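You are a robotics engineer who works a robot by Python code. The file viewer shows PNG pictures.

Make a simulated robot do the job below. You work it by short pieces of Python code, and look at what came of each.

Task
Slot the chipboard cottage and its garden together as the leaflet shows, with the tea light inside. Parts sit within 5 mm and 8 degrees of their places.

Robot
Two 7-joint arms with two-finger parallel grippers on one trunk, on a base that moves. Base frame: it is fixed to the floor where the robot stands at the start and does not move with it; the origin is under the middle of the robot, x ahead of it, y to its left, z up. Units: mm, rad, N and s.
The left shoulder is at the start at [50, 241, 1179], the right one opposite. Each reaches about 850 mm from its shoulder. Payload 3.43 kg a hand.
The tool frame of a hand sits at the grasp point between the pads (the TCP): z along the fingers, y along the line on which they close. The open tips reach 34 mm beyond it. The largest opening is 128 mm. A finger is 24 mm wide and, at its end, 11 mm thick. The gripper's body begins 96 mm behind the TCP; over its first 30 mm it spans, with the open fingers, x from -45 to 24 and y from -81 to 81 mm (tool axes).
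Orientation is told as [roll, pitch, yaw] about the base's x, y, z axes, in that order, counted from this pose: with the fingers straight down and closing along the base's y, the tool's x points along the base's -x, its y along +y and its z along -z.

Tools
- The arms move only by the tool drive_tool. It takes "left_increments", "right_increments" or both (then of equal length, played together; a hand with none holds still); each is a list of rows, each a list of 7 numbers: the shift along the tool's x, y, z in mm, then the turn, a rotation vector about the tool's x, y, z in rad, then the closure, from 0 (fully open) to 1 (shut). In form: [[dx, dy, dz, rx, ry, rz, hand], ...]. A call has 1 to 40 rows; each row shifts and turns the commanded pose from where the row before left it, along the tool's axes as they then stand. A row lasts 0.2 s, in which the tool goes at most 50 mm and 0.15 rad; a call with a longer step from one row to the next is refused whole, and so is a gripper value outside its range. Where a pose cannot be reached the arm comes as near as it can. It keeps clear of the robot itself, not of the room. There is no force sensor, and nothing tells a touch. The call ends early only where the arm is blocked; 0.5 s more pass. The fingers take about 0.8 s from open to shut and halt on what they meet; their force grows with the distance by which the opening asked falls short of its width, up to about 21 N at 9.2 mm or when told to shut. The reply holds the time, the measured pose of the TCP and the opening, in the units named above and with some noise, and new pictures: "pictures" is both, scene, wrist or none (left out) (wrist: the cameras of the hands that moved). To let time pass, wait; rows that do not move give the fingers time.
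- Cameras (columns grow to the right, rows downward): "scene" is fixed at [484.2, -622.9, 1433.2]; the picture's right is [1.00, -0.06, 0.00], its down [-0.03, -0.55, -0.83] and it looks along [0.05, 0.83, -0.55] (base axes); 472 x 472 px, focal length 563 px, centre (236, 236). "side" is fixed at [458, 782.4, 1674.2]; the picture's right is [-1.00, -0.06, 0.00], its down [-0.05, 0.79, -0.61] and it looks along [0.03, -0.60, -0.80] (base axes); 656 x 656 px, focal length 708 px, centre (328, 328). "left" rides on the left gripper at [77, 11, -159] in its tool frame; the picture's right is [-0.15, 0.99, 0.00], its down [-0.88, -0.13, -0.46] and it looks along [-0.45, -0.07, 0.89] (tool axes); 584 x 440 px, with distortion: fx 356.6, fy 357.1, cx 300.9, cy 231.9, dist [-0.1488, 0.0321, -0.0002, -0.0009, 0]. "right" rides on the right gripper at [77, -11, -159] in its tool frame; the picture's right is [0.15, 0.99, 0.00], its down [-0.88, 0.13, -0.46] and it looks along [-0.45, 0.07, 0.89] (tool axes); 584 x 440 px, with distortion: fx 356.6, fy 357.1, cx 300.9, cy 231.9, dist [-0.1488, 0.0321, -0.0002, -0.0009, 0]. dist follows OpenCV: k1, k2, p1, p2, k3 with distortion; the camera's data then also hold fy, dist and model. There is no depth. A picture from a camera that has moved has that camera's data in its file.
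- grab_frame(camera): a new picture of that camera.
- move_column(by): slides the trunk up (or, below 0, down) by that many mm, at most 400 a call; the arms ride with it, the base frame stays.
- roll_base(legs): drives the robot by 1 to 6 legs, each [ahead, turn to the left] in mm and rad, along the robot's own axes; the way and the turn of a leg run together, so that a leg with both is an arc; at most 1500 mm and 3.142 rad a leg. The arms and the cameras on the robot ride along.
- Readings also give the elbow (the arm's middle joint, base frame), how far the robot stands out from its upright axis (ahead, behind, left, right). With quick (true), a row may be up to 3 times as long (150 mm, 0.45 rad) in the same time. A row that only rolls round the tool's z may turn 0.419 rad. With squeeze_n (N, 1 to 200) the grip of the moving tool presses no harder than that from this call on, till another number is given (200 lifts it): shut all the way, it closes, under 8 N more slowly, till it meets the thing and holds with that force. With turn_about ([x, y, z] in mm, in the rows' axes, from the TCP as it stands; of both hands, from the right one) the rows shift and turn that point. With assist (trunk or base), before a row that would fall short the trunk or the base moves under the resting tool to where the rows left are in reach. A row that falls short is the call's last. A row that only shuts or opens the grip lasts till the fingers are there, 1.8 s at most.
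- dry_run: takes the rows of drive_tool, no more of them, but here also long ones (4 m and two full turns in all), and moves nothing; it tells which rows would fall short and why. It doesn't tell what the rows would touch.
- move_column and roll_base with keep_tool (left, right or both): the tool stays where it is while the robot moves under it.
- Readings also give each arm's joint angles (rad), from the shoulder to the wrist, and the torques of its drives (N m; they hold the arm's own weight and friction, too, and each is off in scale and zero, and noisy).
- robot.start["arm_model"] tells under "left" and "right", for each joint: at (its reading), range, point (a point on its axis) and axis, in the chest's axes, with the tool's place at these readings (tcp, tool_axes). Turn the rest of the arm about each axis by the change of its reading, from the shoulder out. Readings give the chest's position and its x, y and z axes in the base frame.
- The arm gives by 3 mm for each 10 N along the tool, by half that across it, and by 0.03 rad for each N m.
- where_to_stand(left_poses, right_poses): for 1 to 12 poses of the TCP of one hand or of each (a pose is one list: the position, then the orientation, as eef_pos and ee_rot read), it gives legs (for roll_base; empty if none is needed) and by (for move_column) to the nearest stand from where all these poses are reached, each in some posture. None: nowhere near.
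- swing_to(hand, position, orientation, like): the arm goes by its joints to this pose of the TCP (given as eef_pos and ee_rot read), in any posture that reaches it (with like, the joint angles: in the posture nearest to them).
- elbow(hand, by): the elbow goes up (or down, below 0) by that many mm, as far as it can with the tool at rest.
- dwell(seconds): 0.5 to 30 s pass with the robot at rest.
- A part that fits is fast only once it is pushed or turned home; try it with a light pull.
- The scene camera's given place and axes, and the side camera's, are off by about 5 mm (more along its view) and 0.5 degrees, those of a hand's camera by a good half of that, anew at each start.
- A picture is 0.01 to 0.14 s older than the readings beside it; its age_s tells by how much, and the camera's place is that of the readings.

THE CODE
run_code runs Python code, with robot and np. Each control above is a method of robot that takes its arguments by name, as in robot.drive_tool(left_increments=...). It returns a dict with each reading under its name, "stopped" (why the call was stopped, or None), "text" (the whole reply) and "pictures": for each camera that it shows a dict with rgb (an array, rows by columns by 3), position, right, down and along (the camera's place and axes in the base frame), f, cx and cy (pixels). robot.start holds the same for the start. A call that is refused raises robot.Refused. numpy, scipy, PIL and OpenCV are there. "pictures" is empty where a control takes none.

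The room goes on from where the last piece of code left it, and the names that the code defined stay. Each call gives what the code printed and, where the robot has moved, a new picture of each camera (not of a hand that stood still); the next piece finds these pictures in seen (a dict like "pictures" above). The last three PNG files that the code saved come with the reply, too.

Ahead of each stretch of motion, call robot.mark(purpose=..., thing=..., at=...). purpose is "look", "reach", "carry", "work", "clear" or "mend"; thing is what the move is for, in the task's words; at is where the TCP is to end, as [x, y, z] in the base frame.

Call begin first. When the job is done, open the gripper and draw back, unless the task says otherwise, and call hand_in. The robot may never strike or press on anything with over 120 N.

Request:
begin()

```text
The code runs in /workdir/runs/start0.
t: 0.0
left_eef_pos: [393.6, 197.4, 1114.2]
left_ee_rot: [-0.001, 0.001, 0.001]
left_opening: 127.9
left_joint angles: [1.831, 0.801, -1.319, 1.904, -1.239, 1.915, -1.955]
left_joint torques: [11.46, -1.06, 5.04, -1.65, -0.05, 0.04, 0.05]
left_elbow: [271.9, 450.1, 1242.9]
right_eef_pos: [363.6, -82.0, 1147.1]
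right_ee_rot: [0.003, -0.001, -0.001]
right_opening: 127.9
right_joint angles: [1.785, 0.415, -1.138, 1.819, -1.223, 2.011, -1.616]
right_joint torques: [11.52, 0.49, 6.3, -1.74, 0.01, 0.06, -0.02]
right_elbow: [329.4, -349.7, 1251.5]
trunk travel left (down, up): [-350.0, 51.0]
robot x, y, heading: [1.9, 2.1, -0.001]
stands out: [439.0, 280.0, 516.0, 415.0]
chest position: [0.1, -0.4, 1179.0]
chest axes: [[1.0, 0.0, 0.0], [0.0, 1.0, 0.0], [0.0, 0.0, 1.0]]
at 0 s; pictures: scene, right, left, side
```

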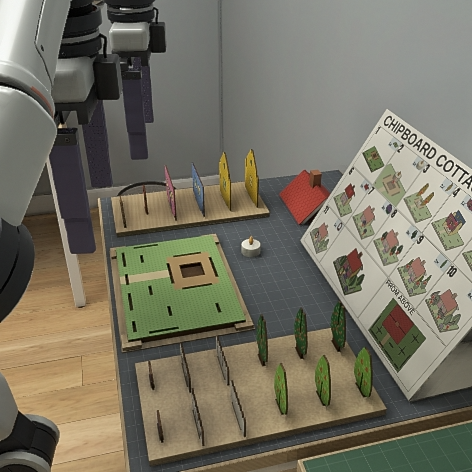

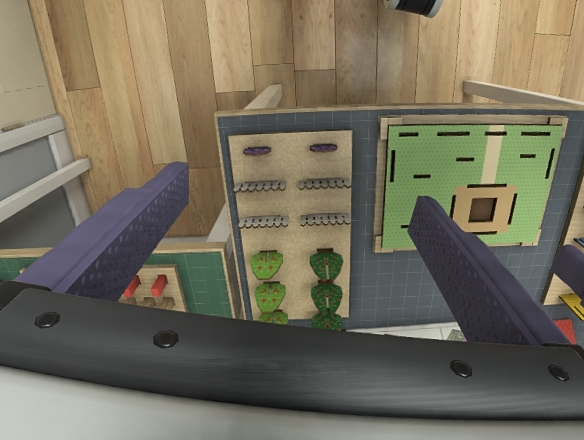

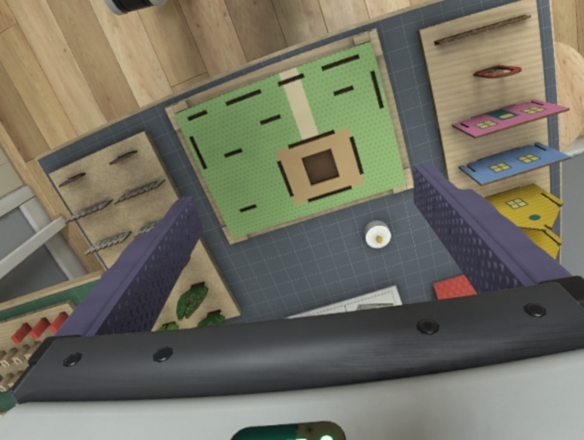

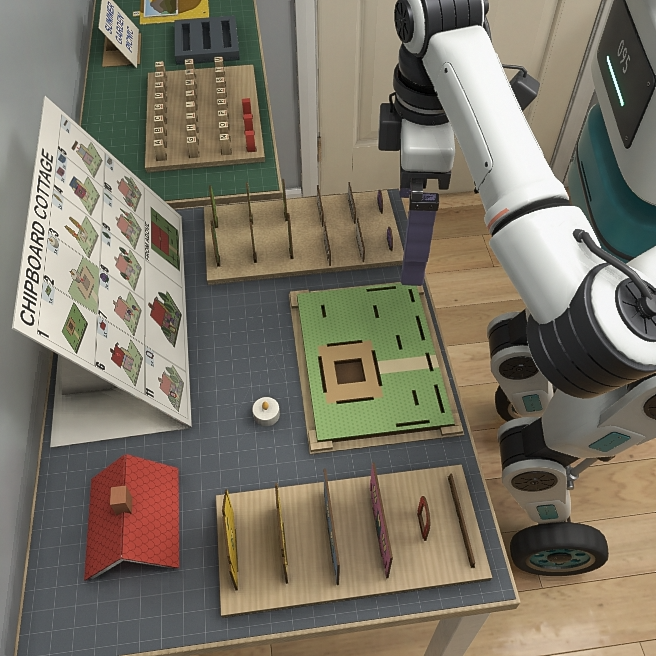

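```python
from PIL import Image
import cv2, os
print(robot.start.keys())
P=robot.start['pictures']
for k,v in P.items():
    print(k,{kk:(vv if kk!='rgb' else vv.shape) for kk,vv in v.items()})
    Image.fromarray(v['rgb']).save(f'start_{k}.png')
print(robot.start['arm_model'])
def crop(img,box,s,name):
    im=Image.fromarray(img).crop(box)
    im=im.resize((int(im.width*s),int(im.height*s)),Image.LANCZOS)
    im.save(name)
crop(P['scene']['rgb'],(290,100,472,410),4,'a.png')
crop(P['side']['rgb'],(0,90,210,440),4,'b.png')
print(os.getcwd())
```

```text
dict_keys(['stopped', 'text', 't', 'left_eef_pos', 'left_ee_rot', 'left_opening', 'left_joint angles', 'left_joint torques', 'left_elbow', 'right_eef_pos', 'right_ee_rot', 'right_opening', 'right_joint angles', 'right_joint torques', 'right_elbow', 'trunk travel left (down, up)', 'robot x, y, heading', 'stands out', 'chest position', 'chest axes', 'pictures', 'arm_model'])
scene {'position': array([ 484.2, -622.9, 1433.2]), 'right': array([ 0.998 , -0.0625,  0.    ]), 'down': array([-0.0345, -0.5514, -0.8335]), 'along': array([ 0.0521,  0.8319, -0.5524]), 'f': 563.2, 'cx': 236.0, 'cy': 236.0, 'age_s': 0.134, 'rgb': (472, 472, 3)}
right {'position': array([ 284.7,  -93.5, 1304.3]), 'right': array([-1.467e-01,  9.892e-01,  7.000e-04]), 'down': array([0.8805, 0.1302, 0.456 ]), 'along': array([ 0.4509,  0.0675, -0.89  ]), 'f': 356.6, 'cx': 300.9, 'cy': 231.9, 'fy': 357.1, 'dist': array([-0.1488,  0.0321, -0.0002, -0.0009,  0.    ]), 'model': 'radial', 'age_s': 0.123, 'rgb': (440, 584, 3)}
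left {'position': array([ 314.9,  209.5, 1274.7]), 'right': array([ 0.1456,  0.9893, -0.0013]), 'down': array([ 0.8808, -0.129 ,  0.4555]), 'along': array([ 0.4504, -0.0675, -0.8902]), 'f': 356.6, 'cx': 300.9, 'cy': 231.9, 'fy': 357.1, 'dist': array([-0.1488,  0.0321, -0.0002, -0.0009,  0.    ]), 'model': 'radial', 'age_s': 0.115, 'rgb': (440, 584, 3)}
side {'position': array([ 458. ,  782.4, 1674.2]), 'right': array([-0.9983, -0.0575,  0.    ]), 'down': array([-0.0458,  0.7946, -0.6054]), 'along': array([ 0.0348, -0.6044, -0.796 ]), 'f': 707.6, 'cx': 328.0, 'cy': 328.0, 'age_s': 0.119, 'rgb': (656, 656, 3)}
{'left': {'at': [1.8305, 0.80041, -1.31877, 1.90346, -1.23936, 1.91445, -1.95547], 'range': [[-1.15192, 2.96706], [-0.40143, 2.56563], [-2.56563, 2.56563], [0.03491, 2.51327], [-2.86234, 2.86234], [-2.00713, 2.00713], [-3.00197, 3.00197]], 'point': [[50.0, 176.8, 0.0], [50.0, 241.2, 0.0], [112.6, 307.9, 16.6], [270.8, 450.1, 63.8], [321.5, 375.6, 102.4], [393.9, 197.8, 171.4], [393.9, 197.7, 116.4]], 'axis': [[0.0, -1.0, 0.0], [-0.2567, 0.0, 0.9665], [-0.673, -0.7177, -0.1788], [0.4216, -0.1737, -0.89], [-0.3546, 0.8717, -0.3381], [0.9263, 0.3767, -0.0003], [-0.0002, 0.0013, 1.0]], 'slides': [False, False, False, False, False, False, False], 'tcp': [393.9, 197.5, -64.6], 'tool_axes': [[-1.0, -0.0015, -0.0002], [-0.0015, 1.0, -0.0013], [0.0002, -0.0013, -1.0]]}, 'right': {'at': [1.78547, 0.41556, -1.13778, 1.81846, -1.2226, 2.00992, -1.61617], 'range': [[-1.15192, 2.96706], [-0.40143, 2.56563], [-2.56563, 2.56563], [0.03491, 2.51327], [-2.86234, 2.86234], [-2.00713, 2.00713], [-3.00197, 3.00197]], 'point': [[50.0, -176.7, 0.0], [50.0, -241.1, 0.0], [133.1, -278.7, 18.1], [332.5, -349.7, 70.2], [355.1, -266.7, 117.2], [363.5, -82.2, 204.0], [363.5, -82.2, 149.0]], 'axis':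 [[0.0, -1.0, 0.0], [0.213, 0.0, -0.9771], [0.8939, -0.4037, 0.1949], [-0.3589, -0.3839, 0.8508], [0.0414, 0.9041, 0.4254], [-0.999, 0.0456, 0.0002], [-0.0002, 0.0002, -1.0]], 'slides': [False, False, False, False, False, False, False], 'tcp': [363.5, -82.2, -32.0], 'tool_axes': [[-1.0, 0.0002, 0.0002], [0.0002, 1.0, 0.0002], [-0.0002, 0.0002, -1.0]]}}
/workdir/runs/start0
at 0 s; pictures: start_side.png, a.png, b.png
```

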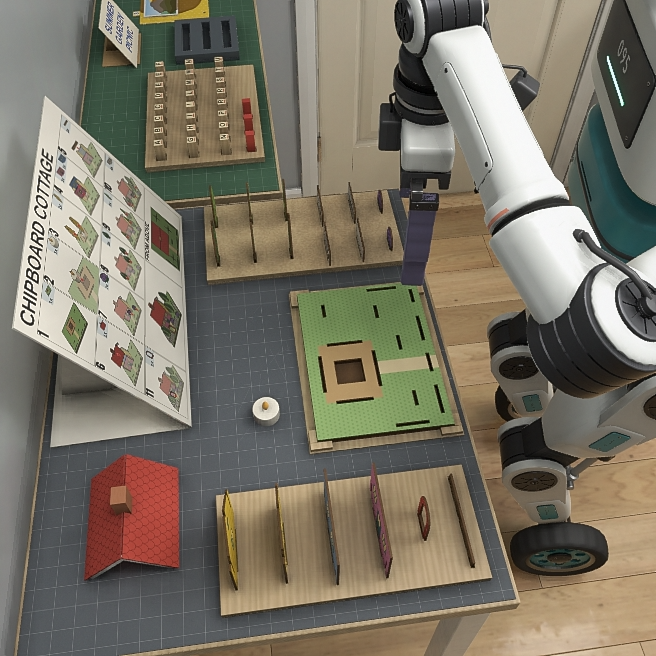

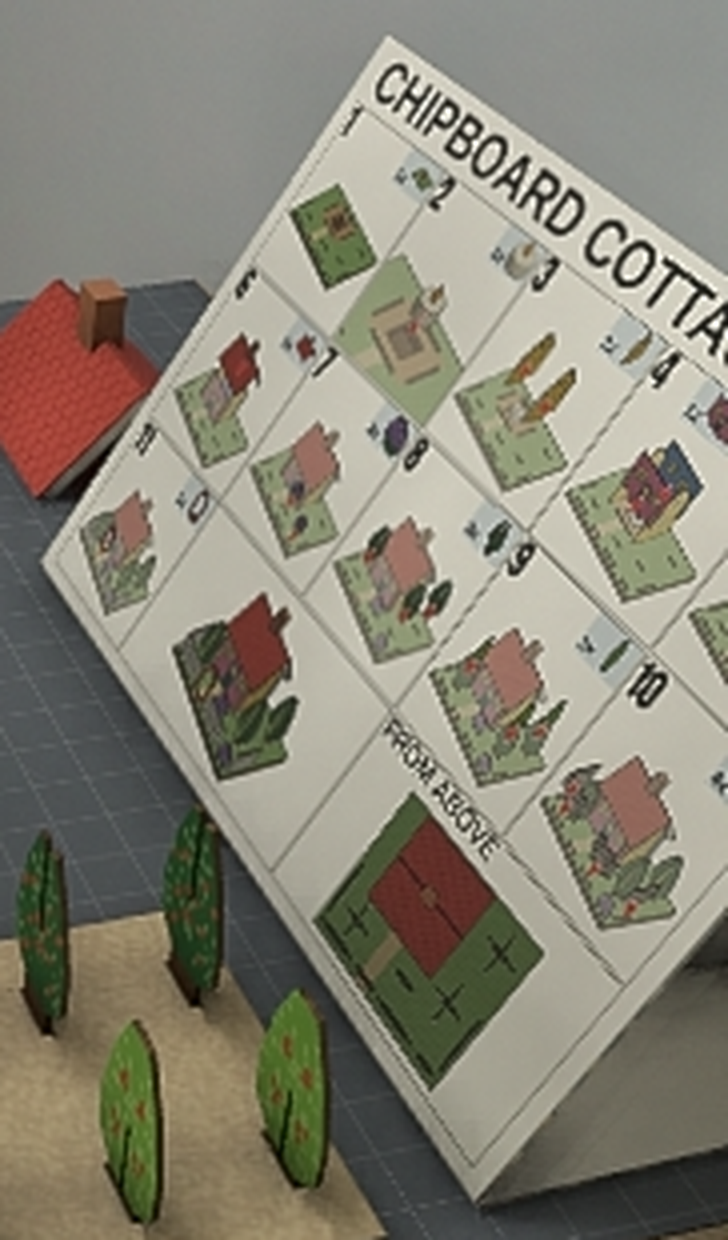

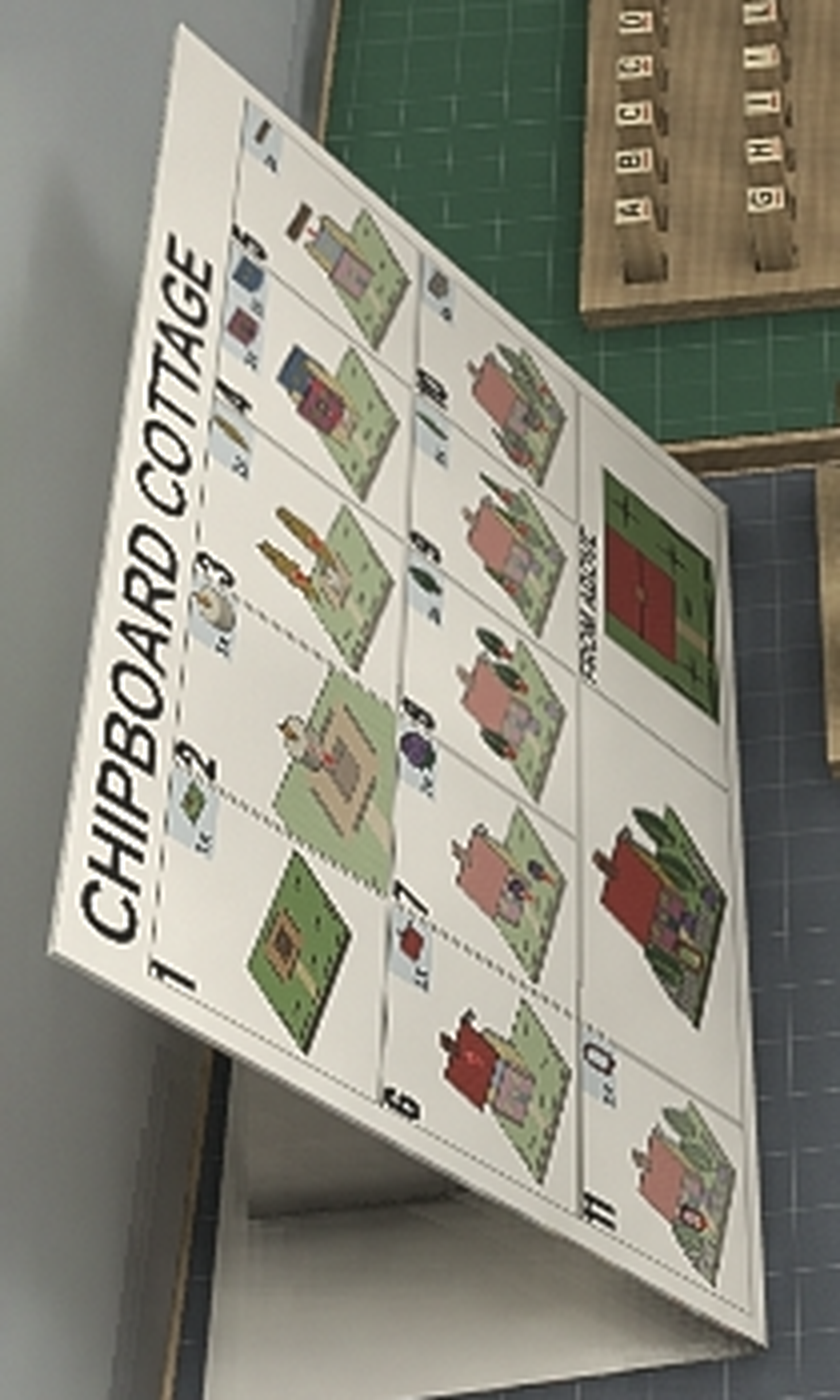

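```python
import time
def avg(cam,n=8):
    fr=[robot.grab_frame(camera=cam) for _ in range(n)]
    p=dict(fr[-1]['pictures'][cam])
    p['rgb']=np.clip(np.mean([f['pictures'][cam]['rgb'].astype(float) for f in fr],0)+.5,0,255).astype(np.uint8)
    return p
t0=time.time()
S0={c:avg(c,8) for c in ['scene','side','left','right']}
print(time.time()-t0)
def rect(img,quad,W,H,name):
    M=cv2.getPerspectiveTransform(np.float32(quad),np.float32([[0,0],[W,0],[W,H],[0,H]]))
    o=cv2.warpPerspective(img,M,(W,H),flags=cv2.INTER_CUBIC)
    Image.fromarray(o).save(name)
    return o
rect(S0['side']['rgb'],[(12.3,328),(44.5,95.5),(182,216),(191,426)],1500,1100,'a.png');
print(robot.grab_frame(camera='side')['text'])
```

```text
13.87423038482666
taken
at 0 s; pictures: a.png
```

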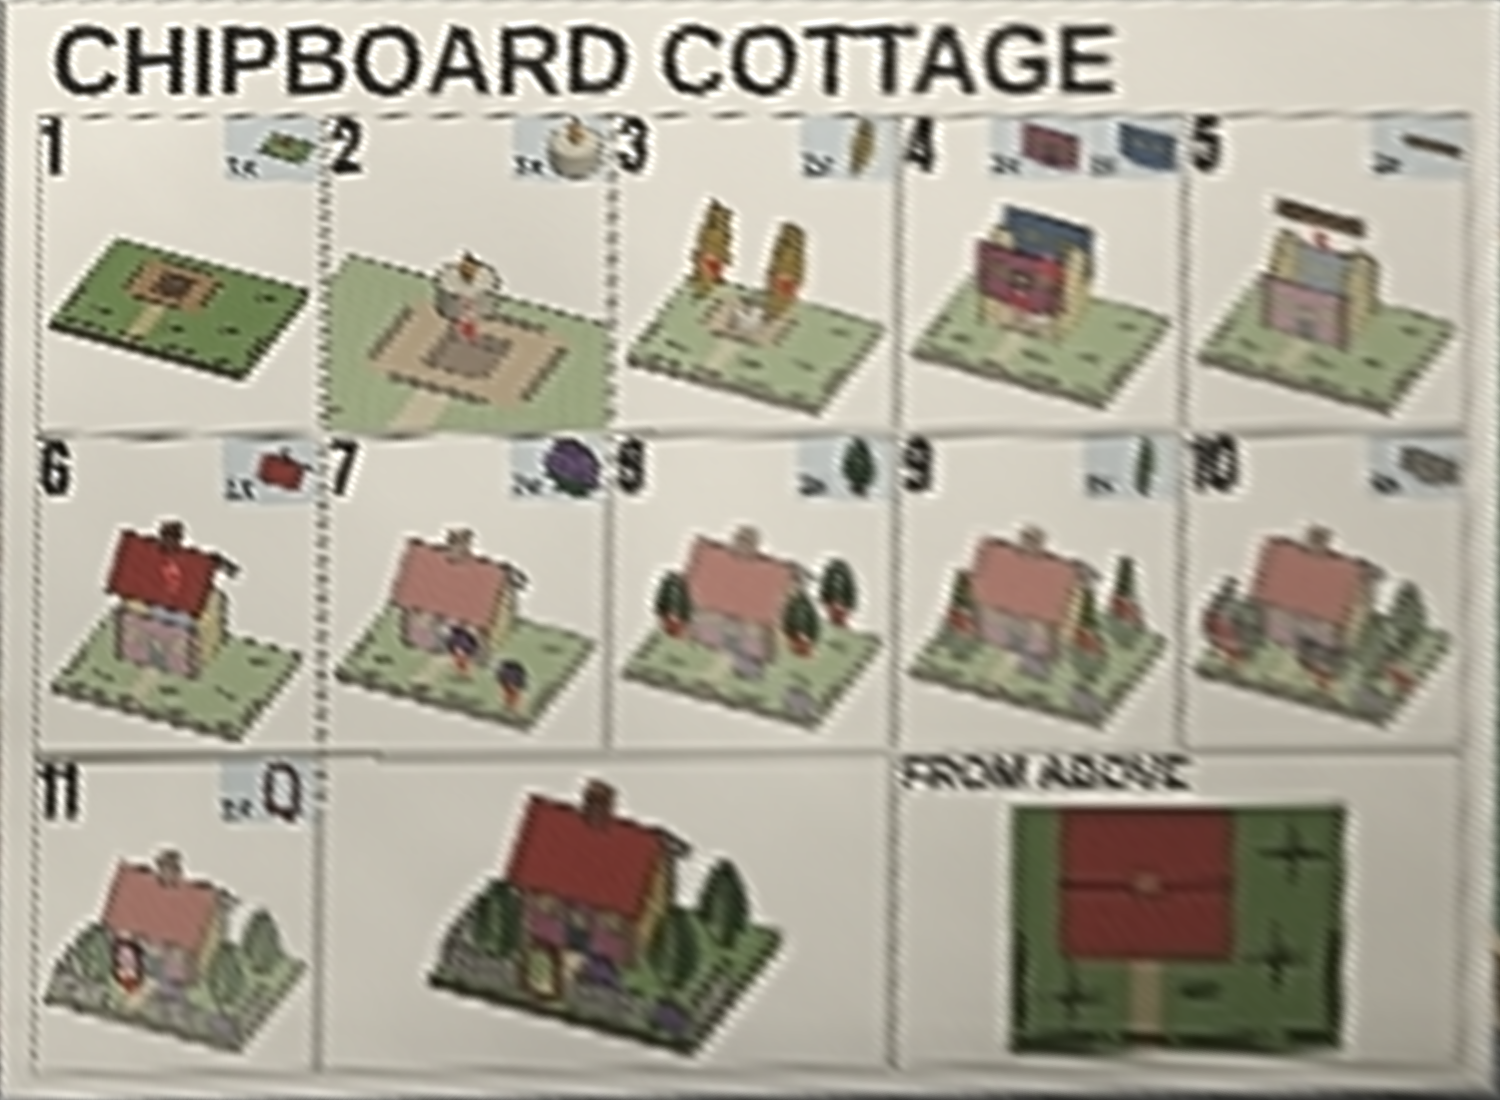

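```python
src=np.float32([(387,109),(300.5,241),(410,400),(472,168)])
# scene leaflet: use leaflet grid points
rect(S0['scene']['rgb'],[(387.3,109),(560,230),(410,400.5),(300.5,240.5)],1500,1100,'a.png');
crop(S0['scene']['rgb'],(90,130,350,360),5,'b.png')
crop(S0['scene']['rgb'],(110,280,400,472),5,'c.png')
```

```text
at 0 s; pictures: a.png, b.png, c.png
```

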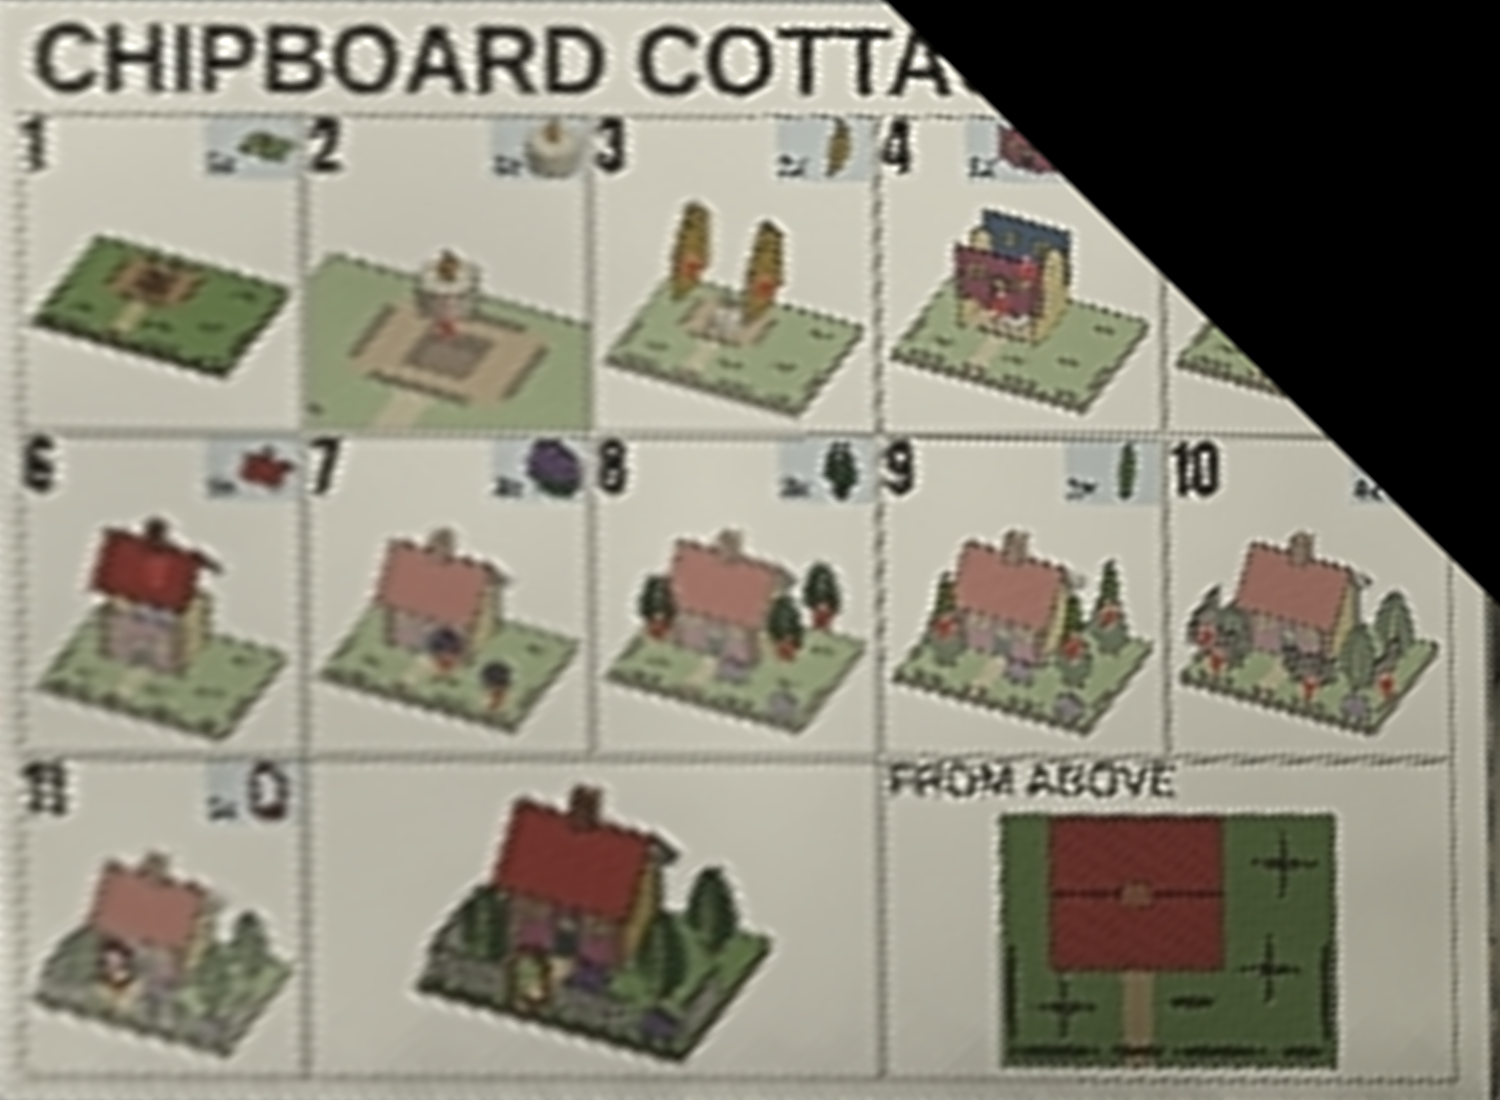

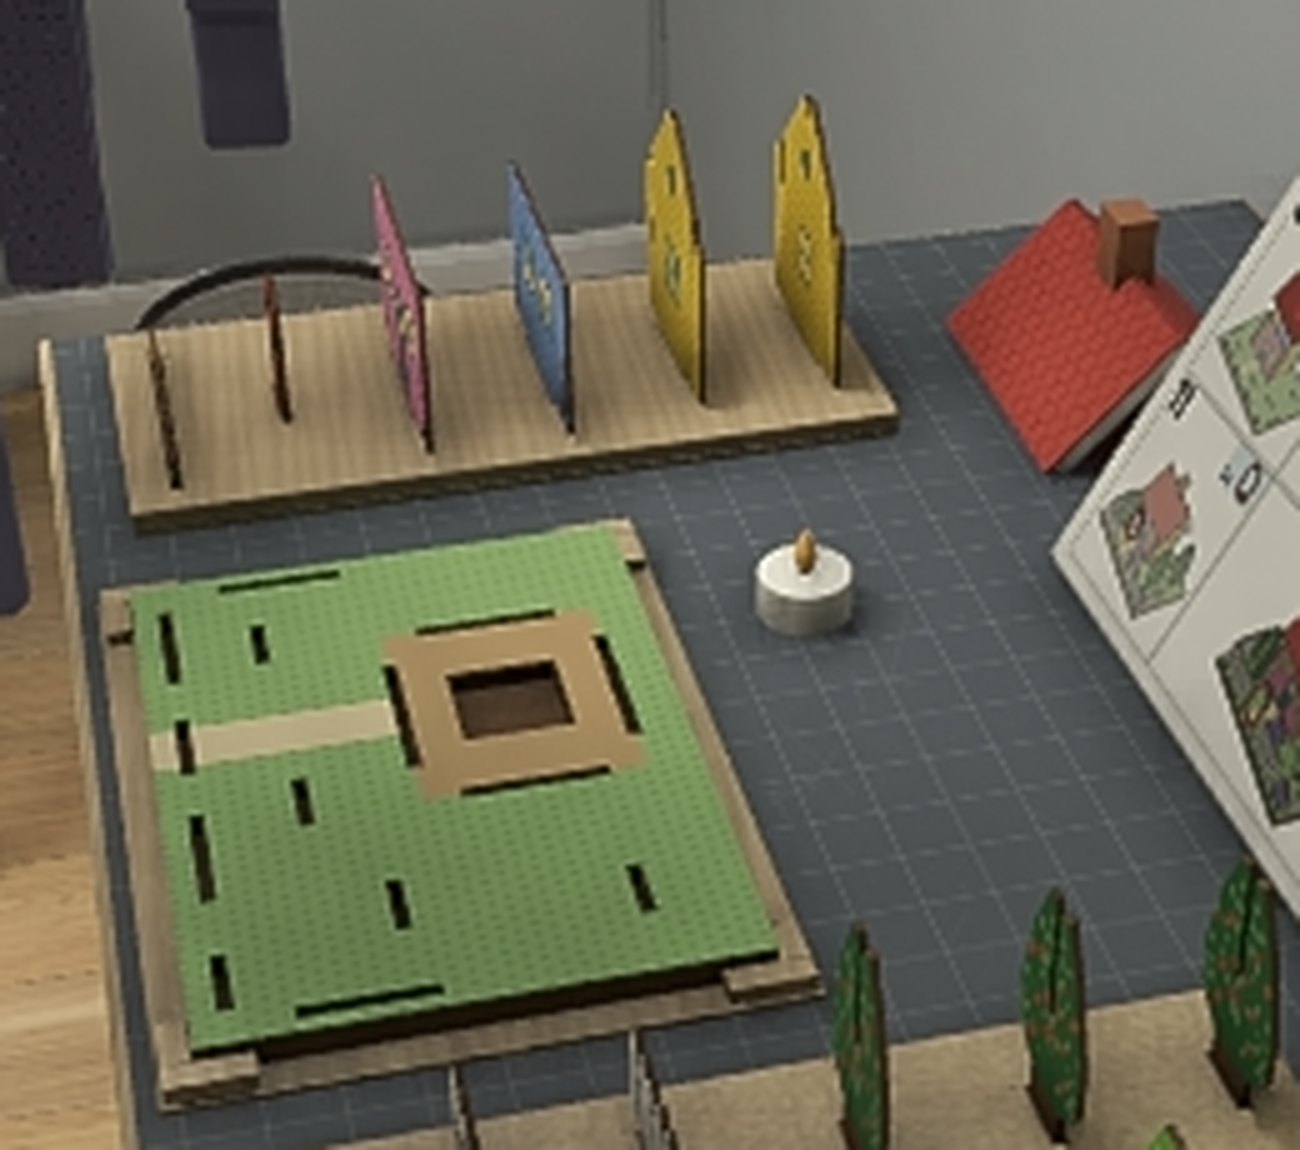

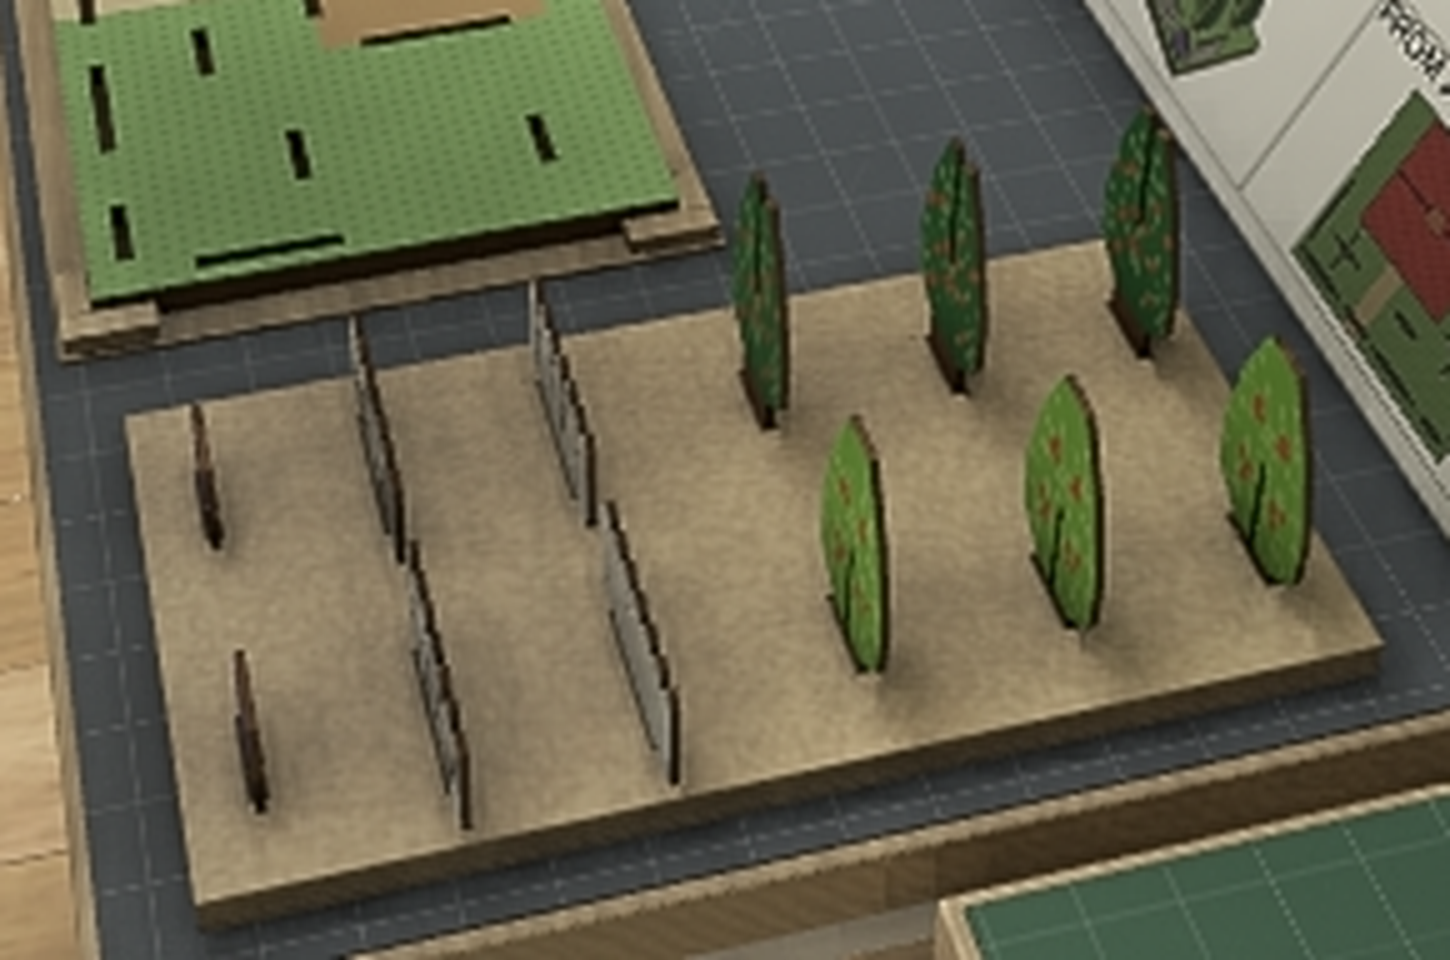

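```python
crop(S0['side']['rgb'],(70,430,520,640),3.5,'a.png')
crop(S0['side']['rgb'],(190,170,480,460),4.5,'b.png')
crop(S0['left']['rgb'],(380,0,584,310),4,'c.png')
```

```text
at 0 s; pictures: a.png, b.png, c.png
```

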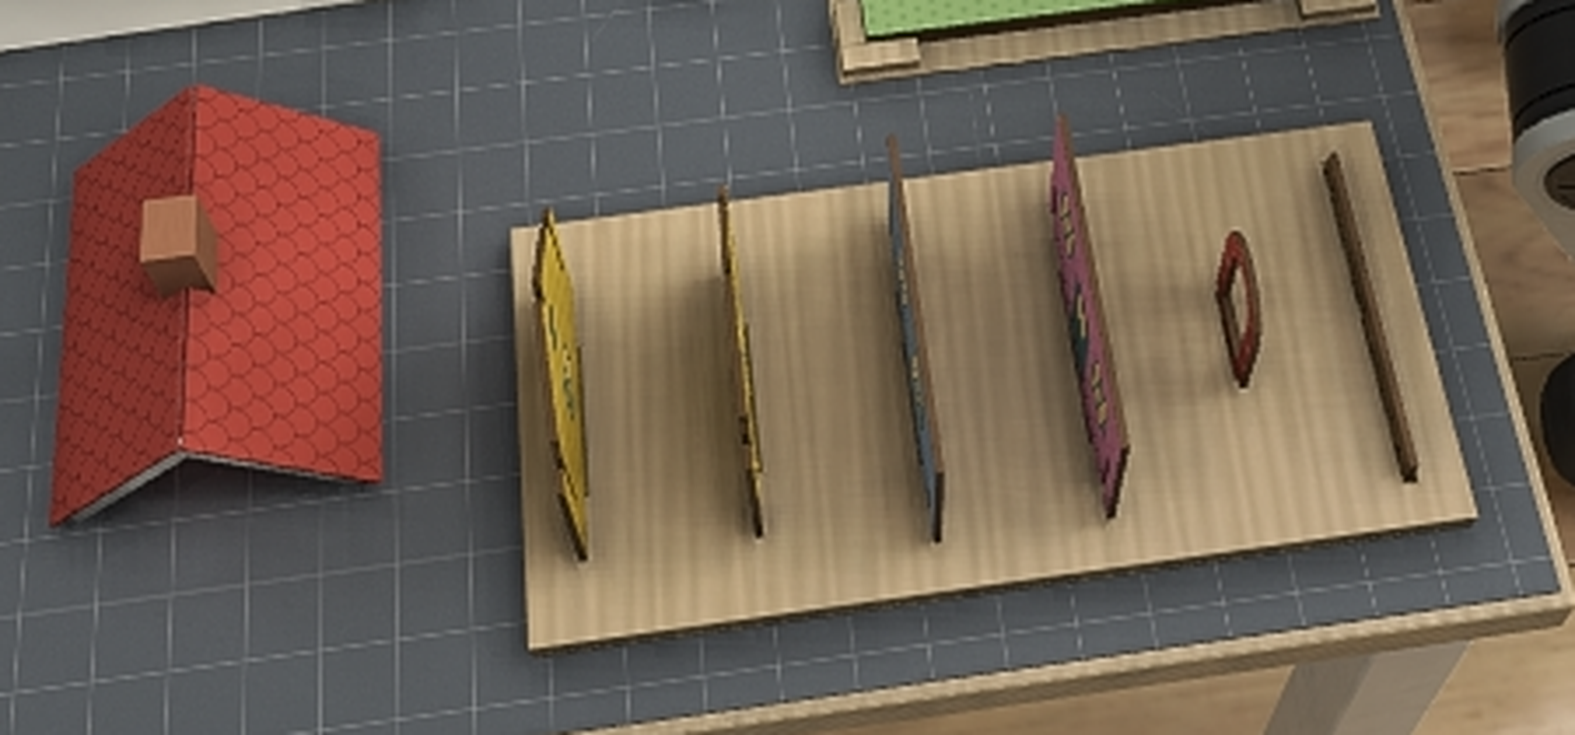

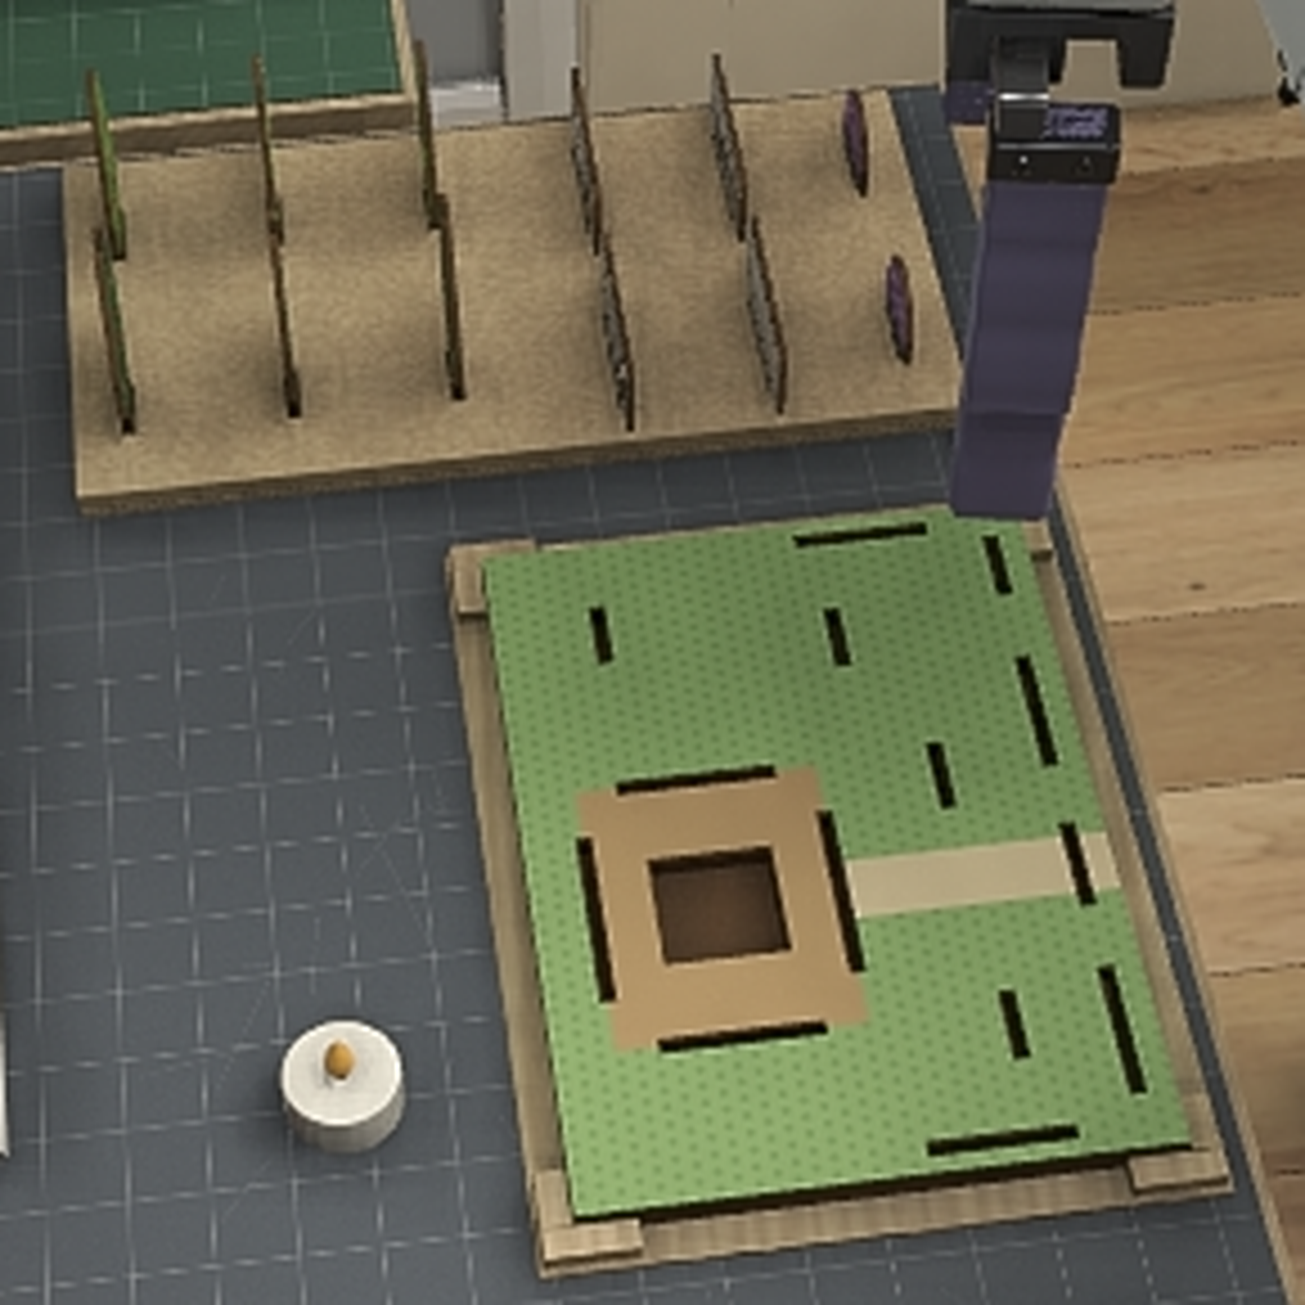

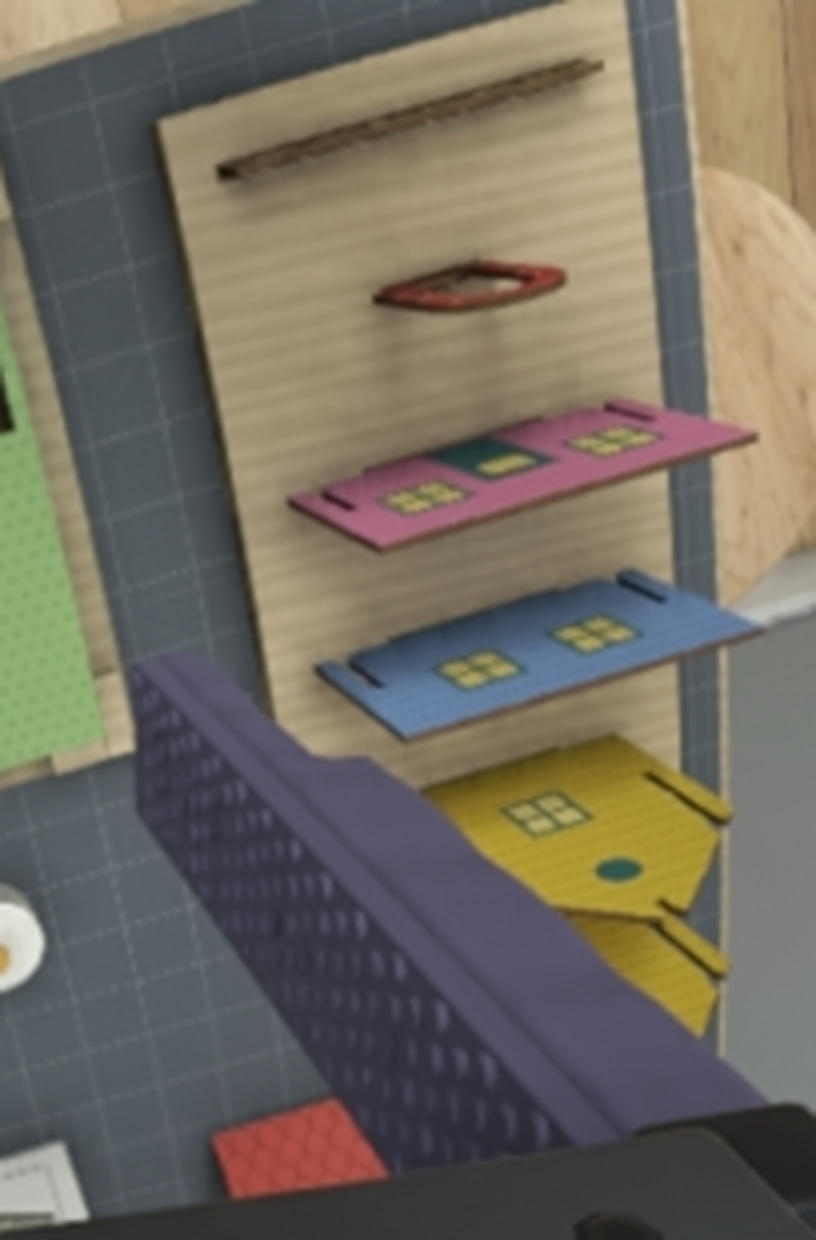

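```python
crop(S0['right']['rgb'],(210,110,380,340),5,'a.png')
crop(S0['right']['rgb'],(360,100,584,270),6,'b.png')
crop(S0['left']['rgb'],(150,20,430,270),5,'c.png')
```

```text
at 0 s; pictures: a.png, b.png, c.png
```

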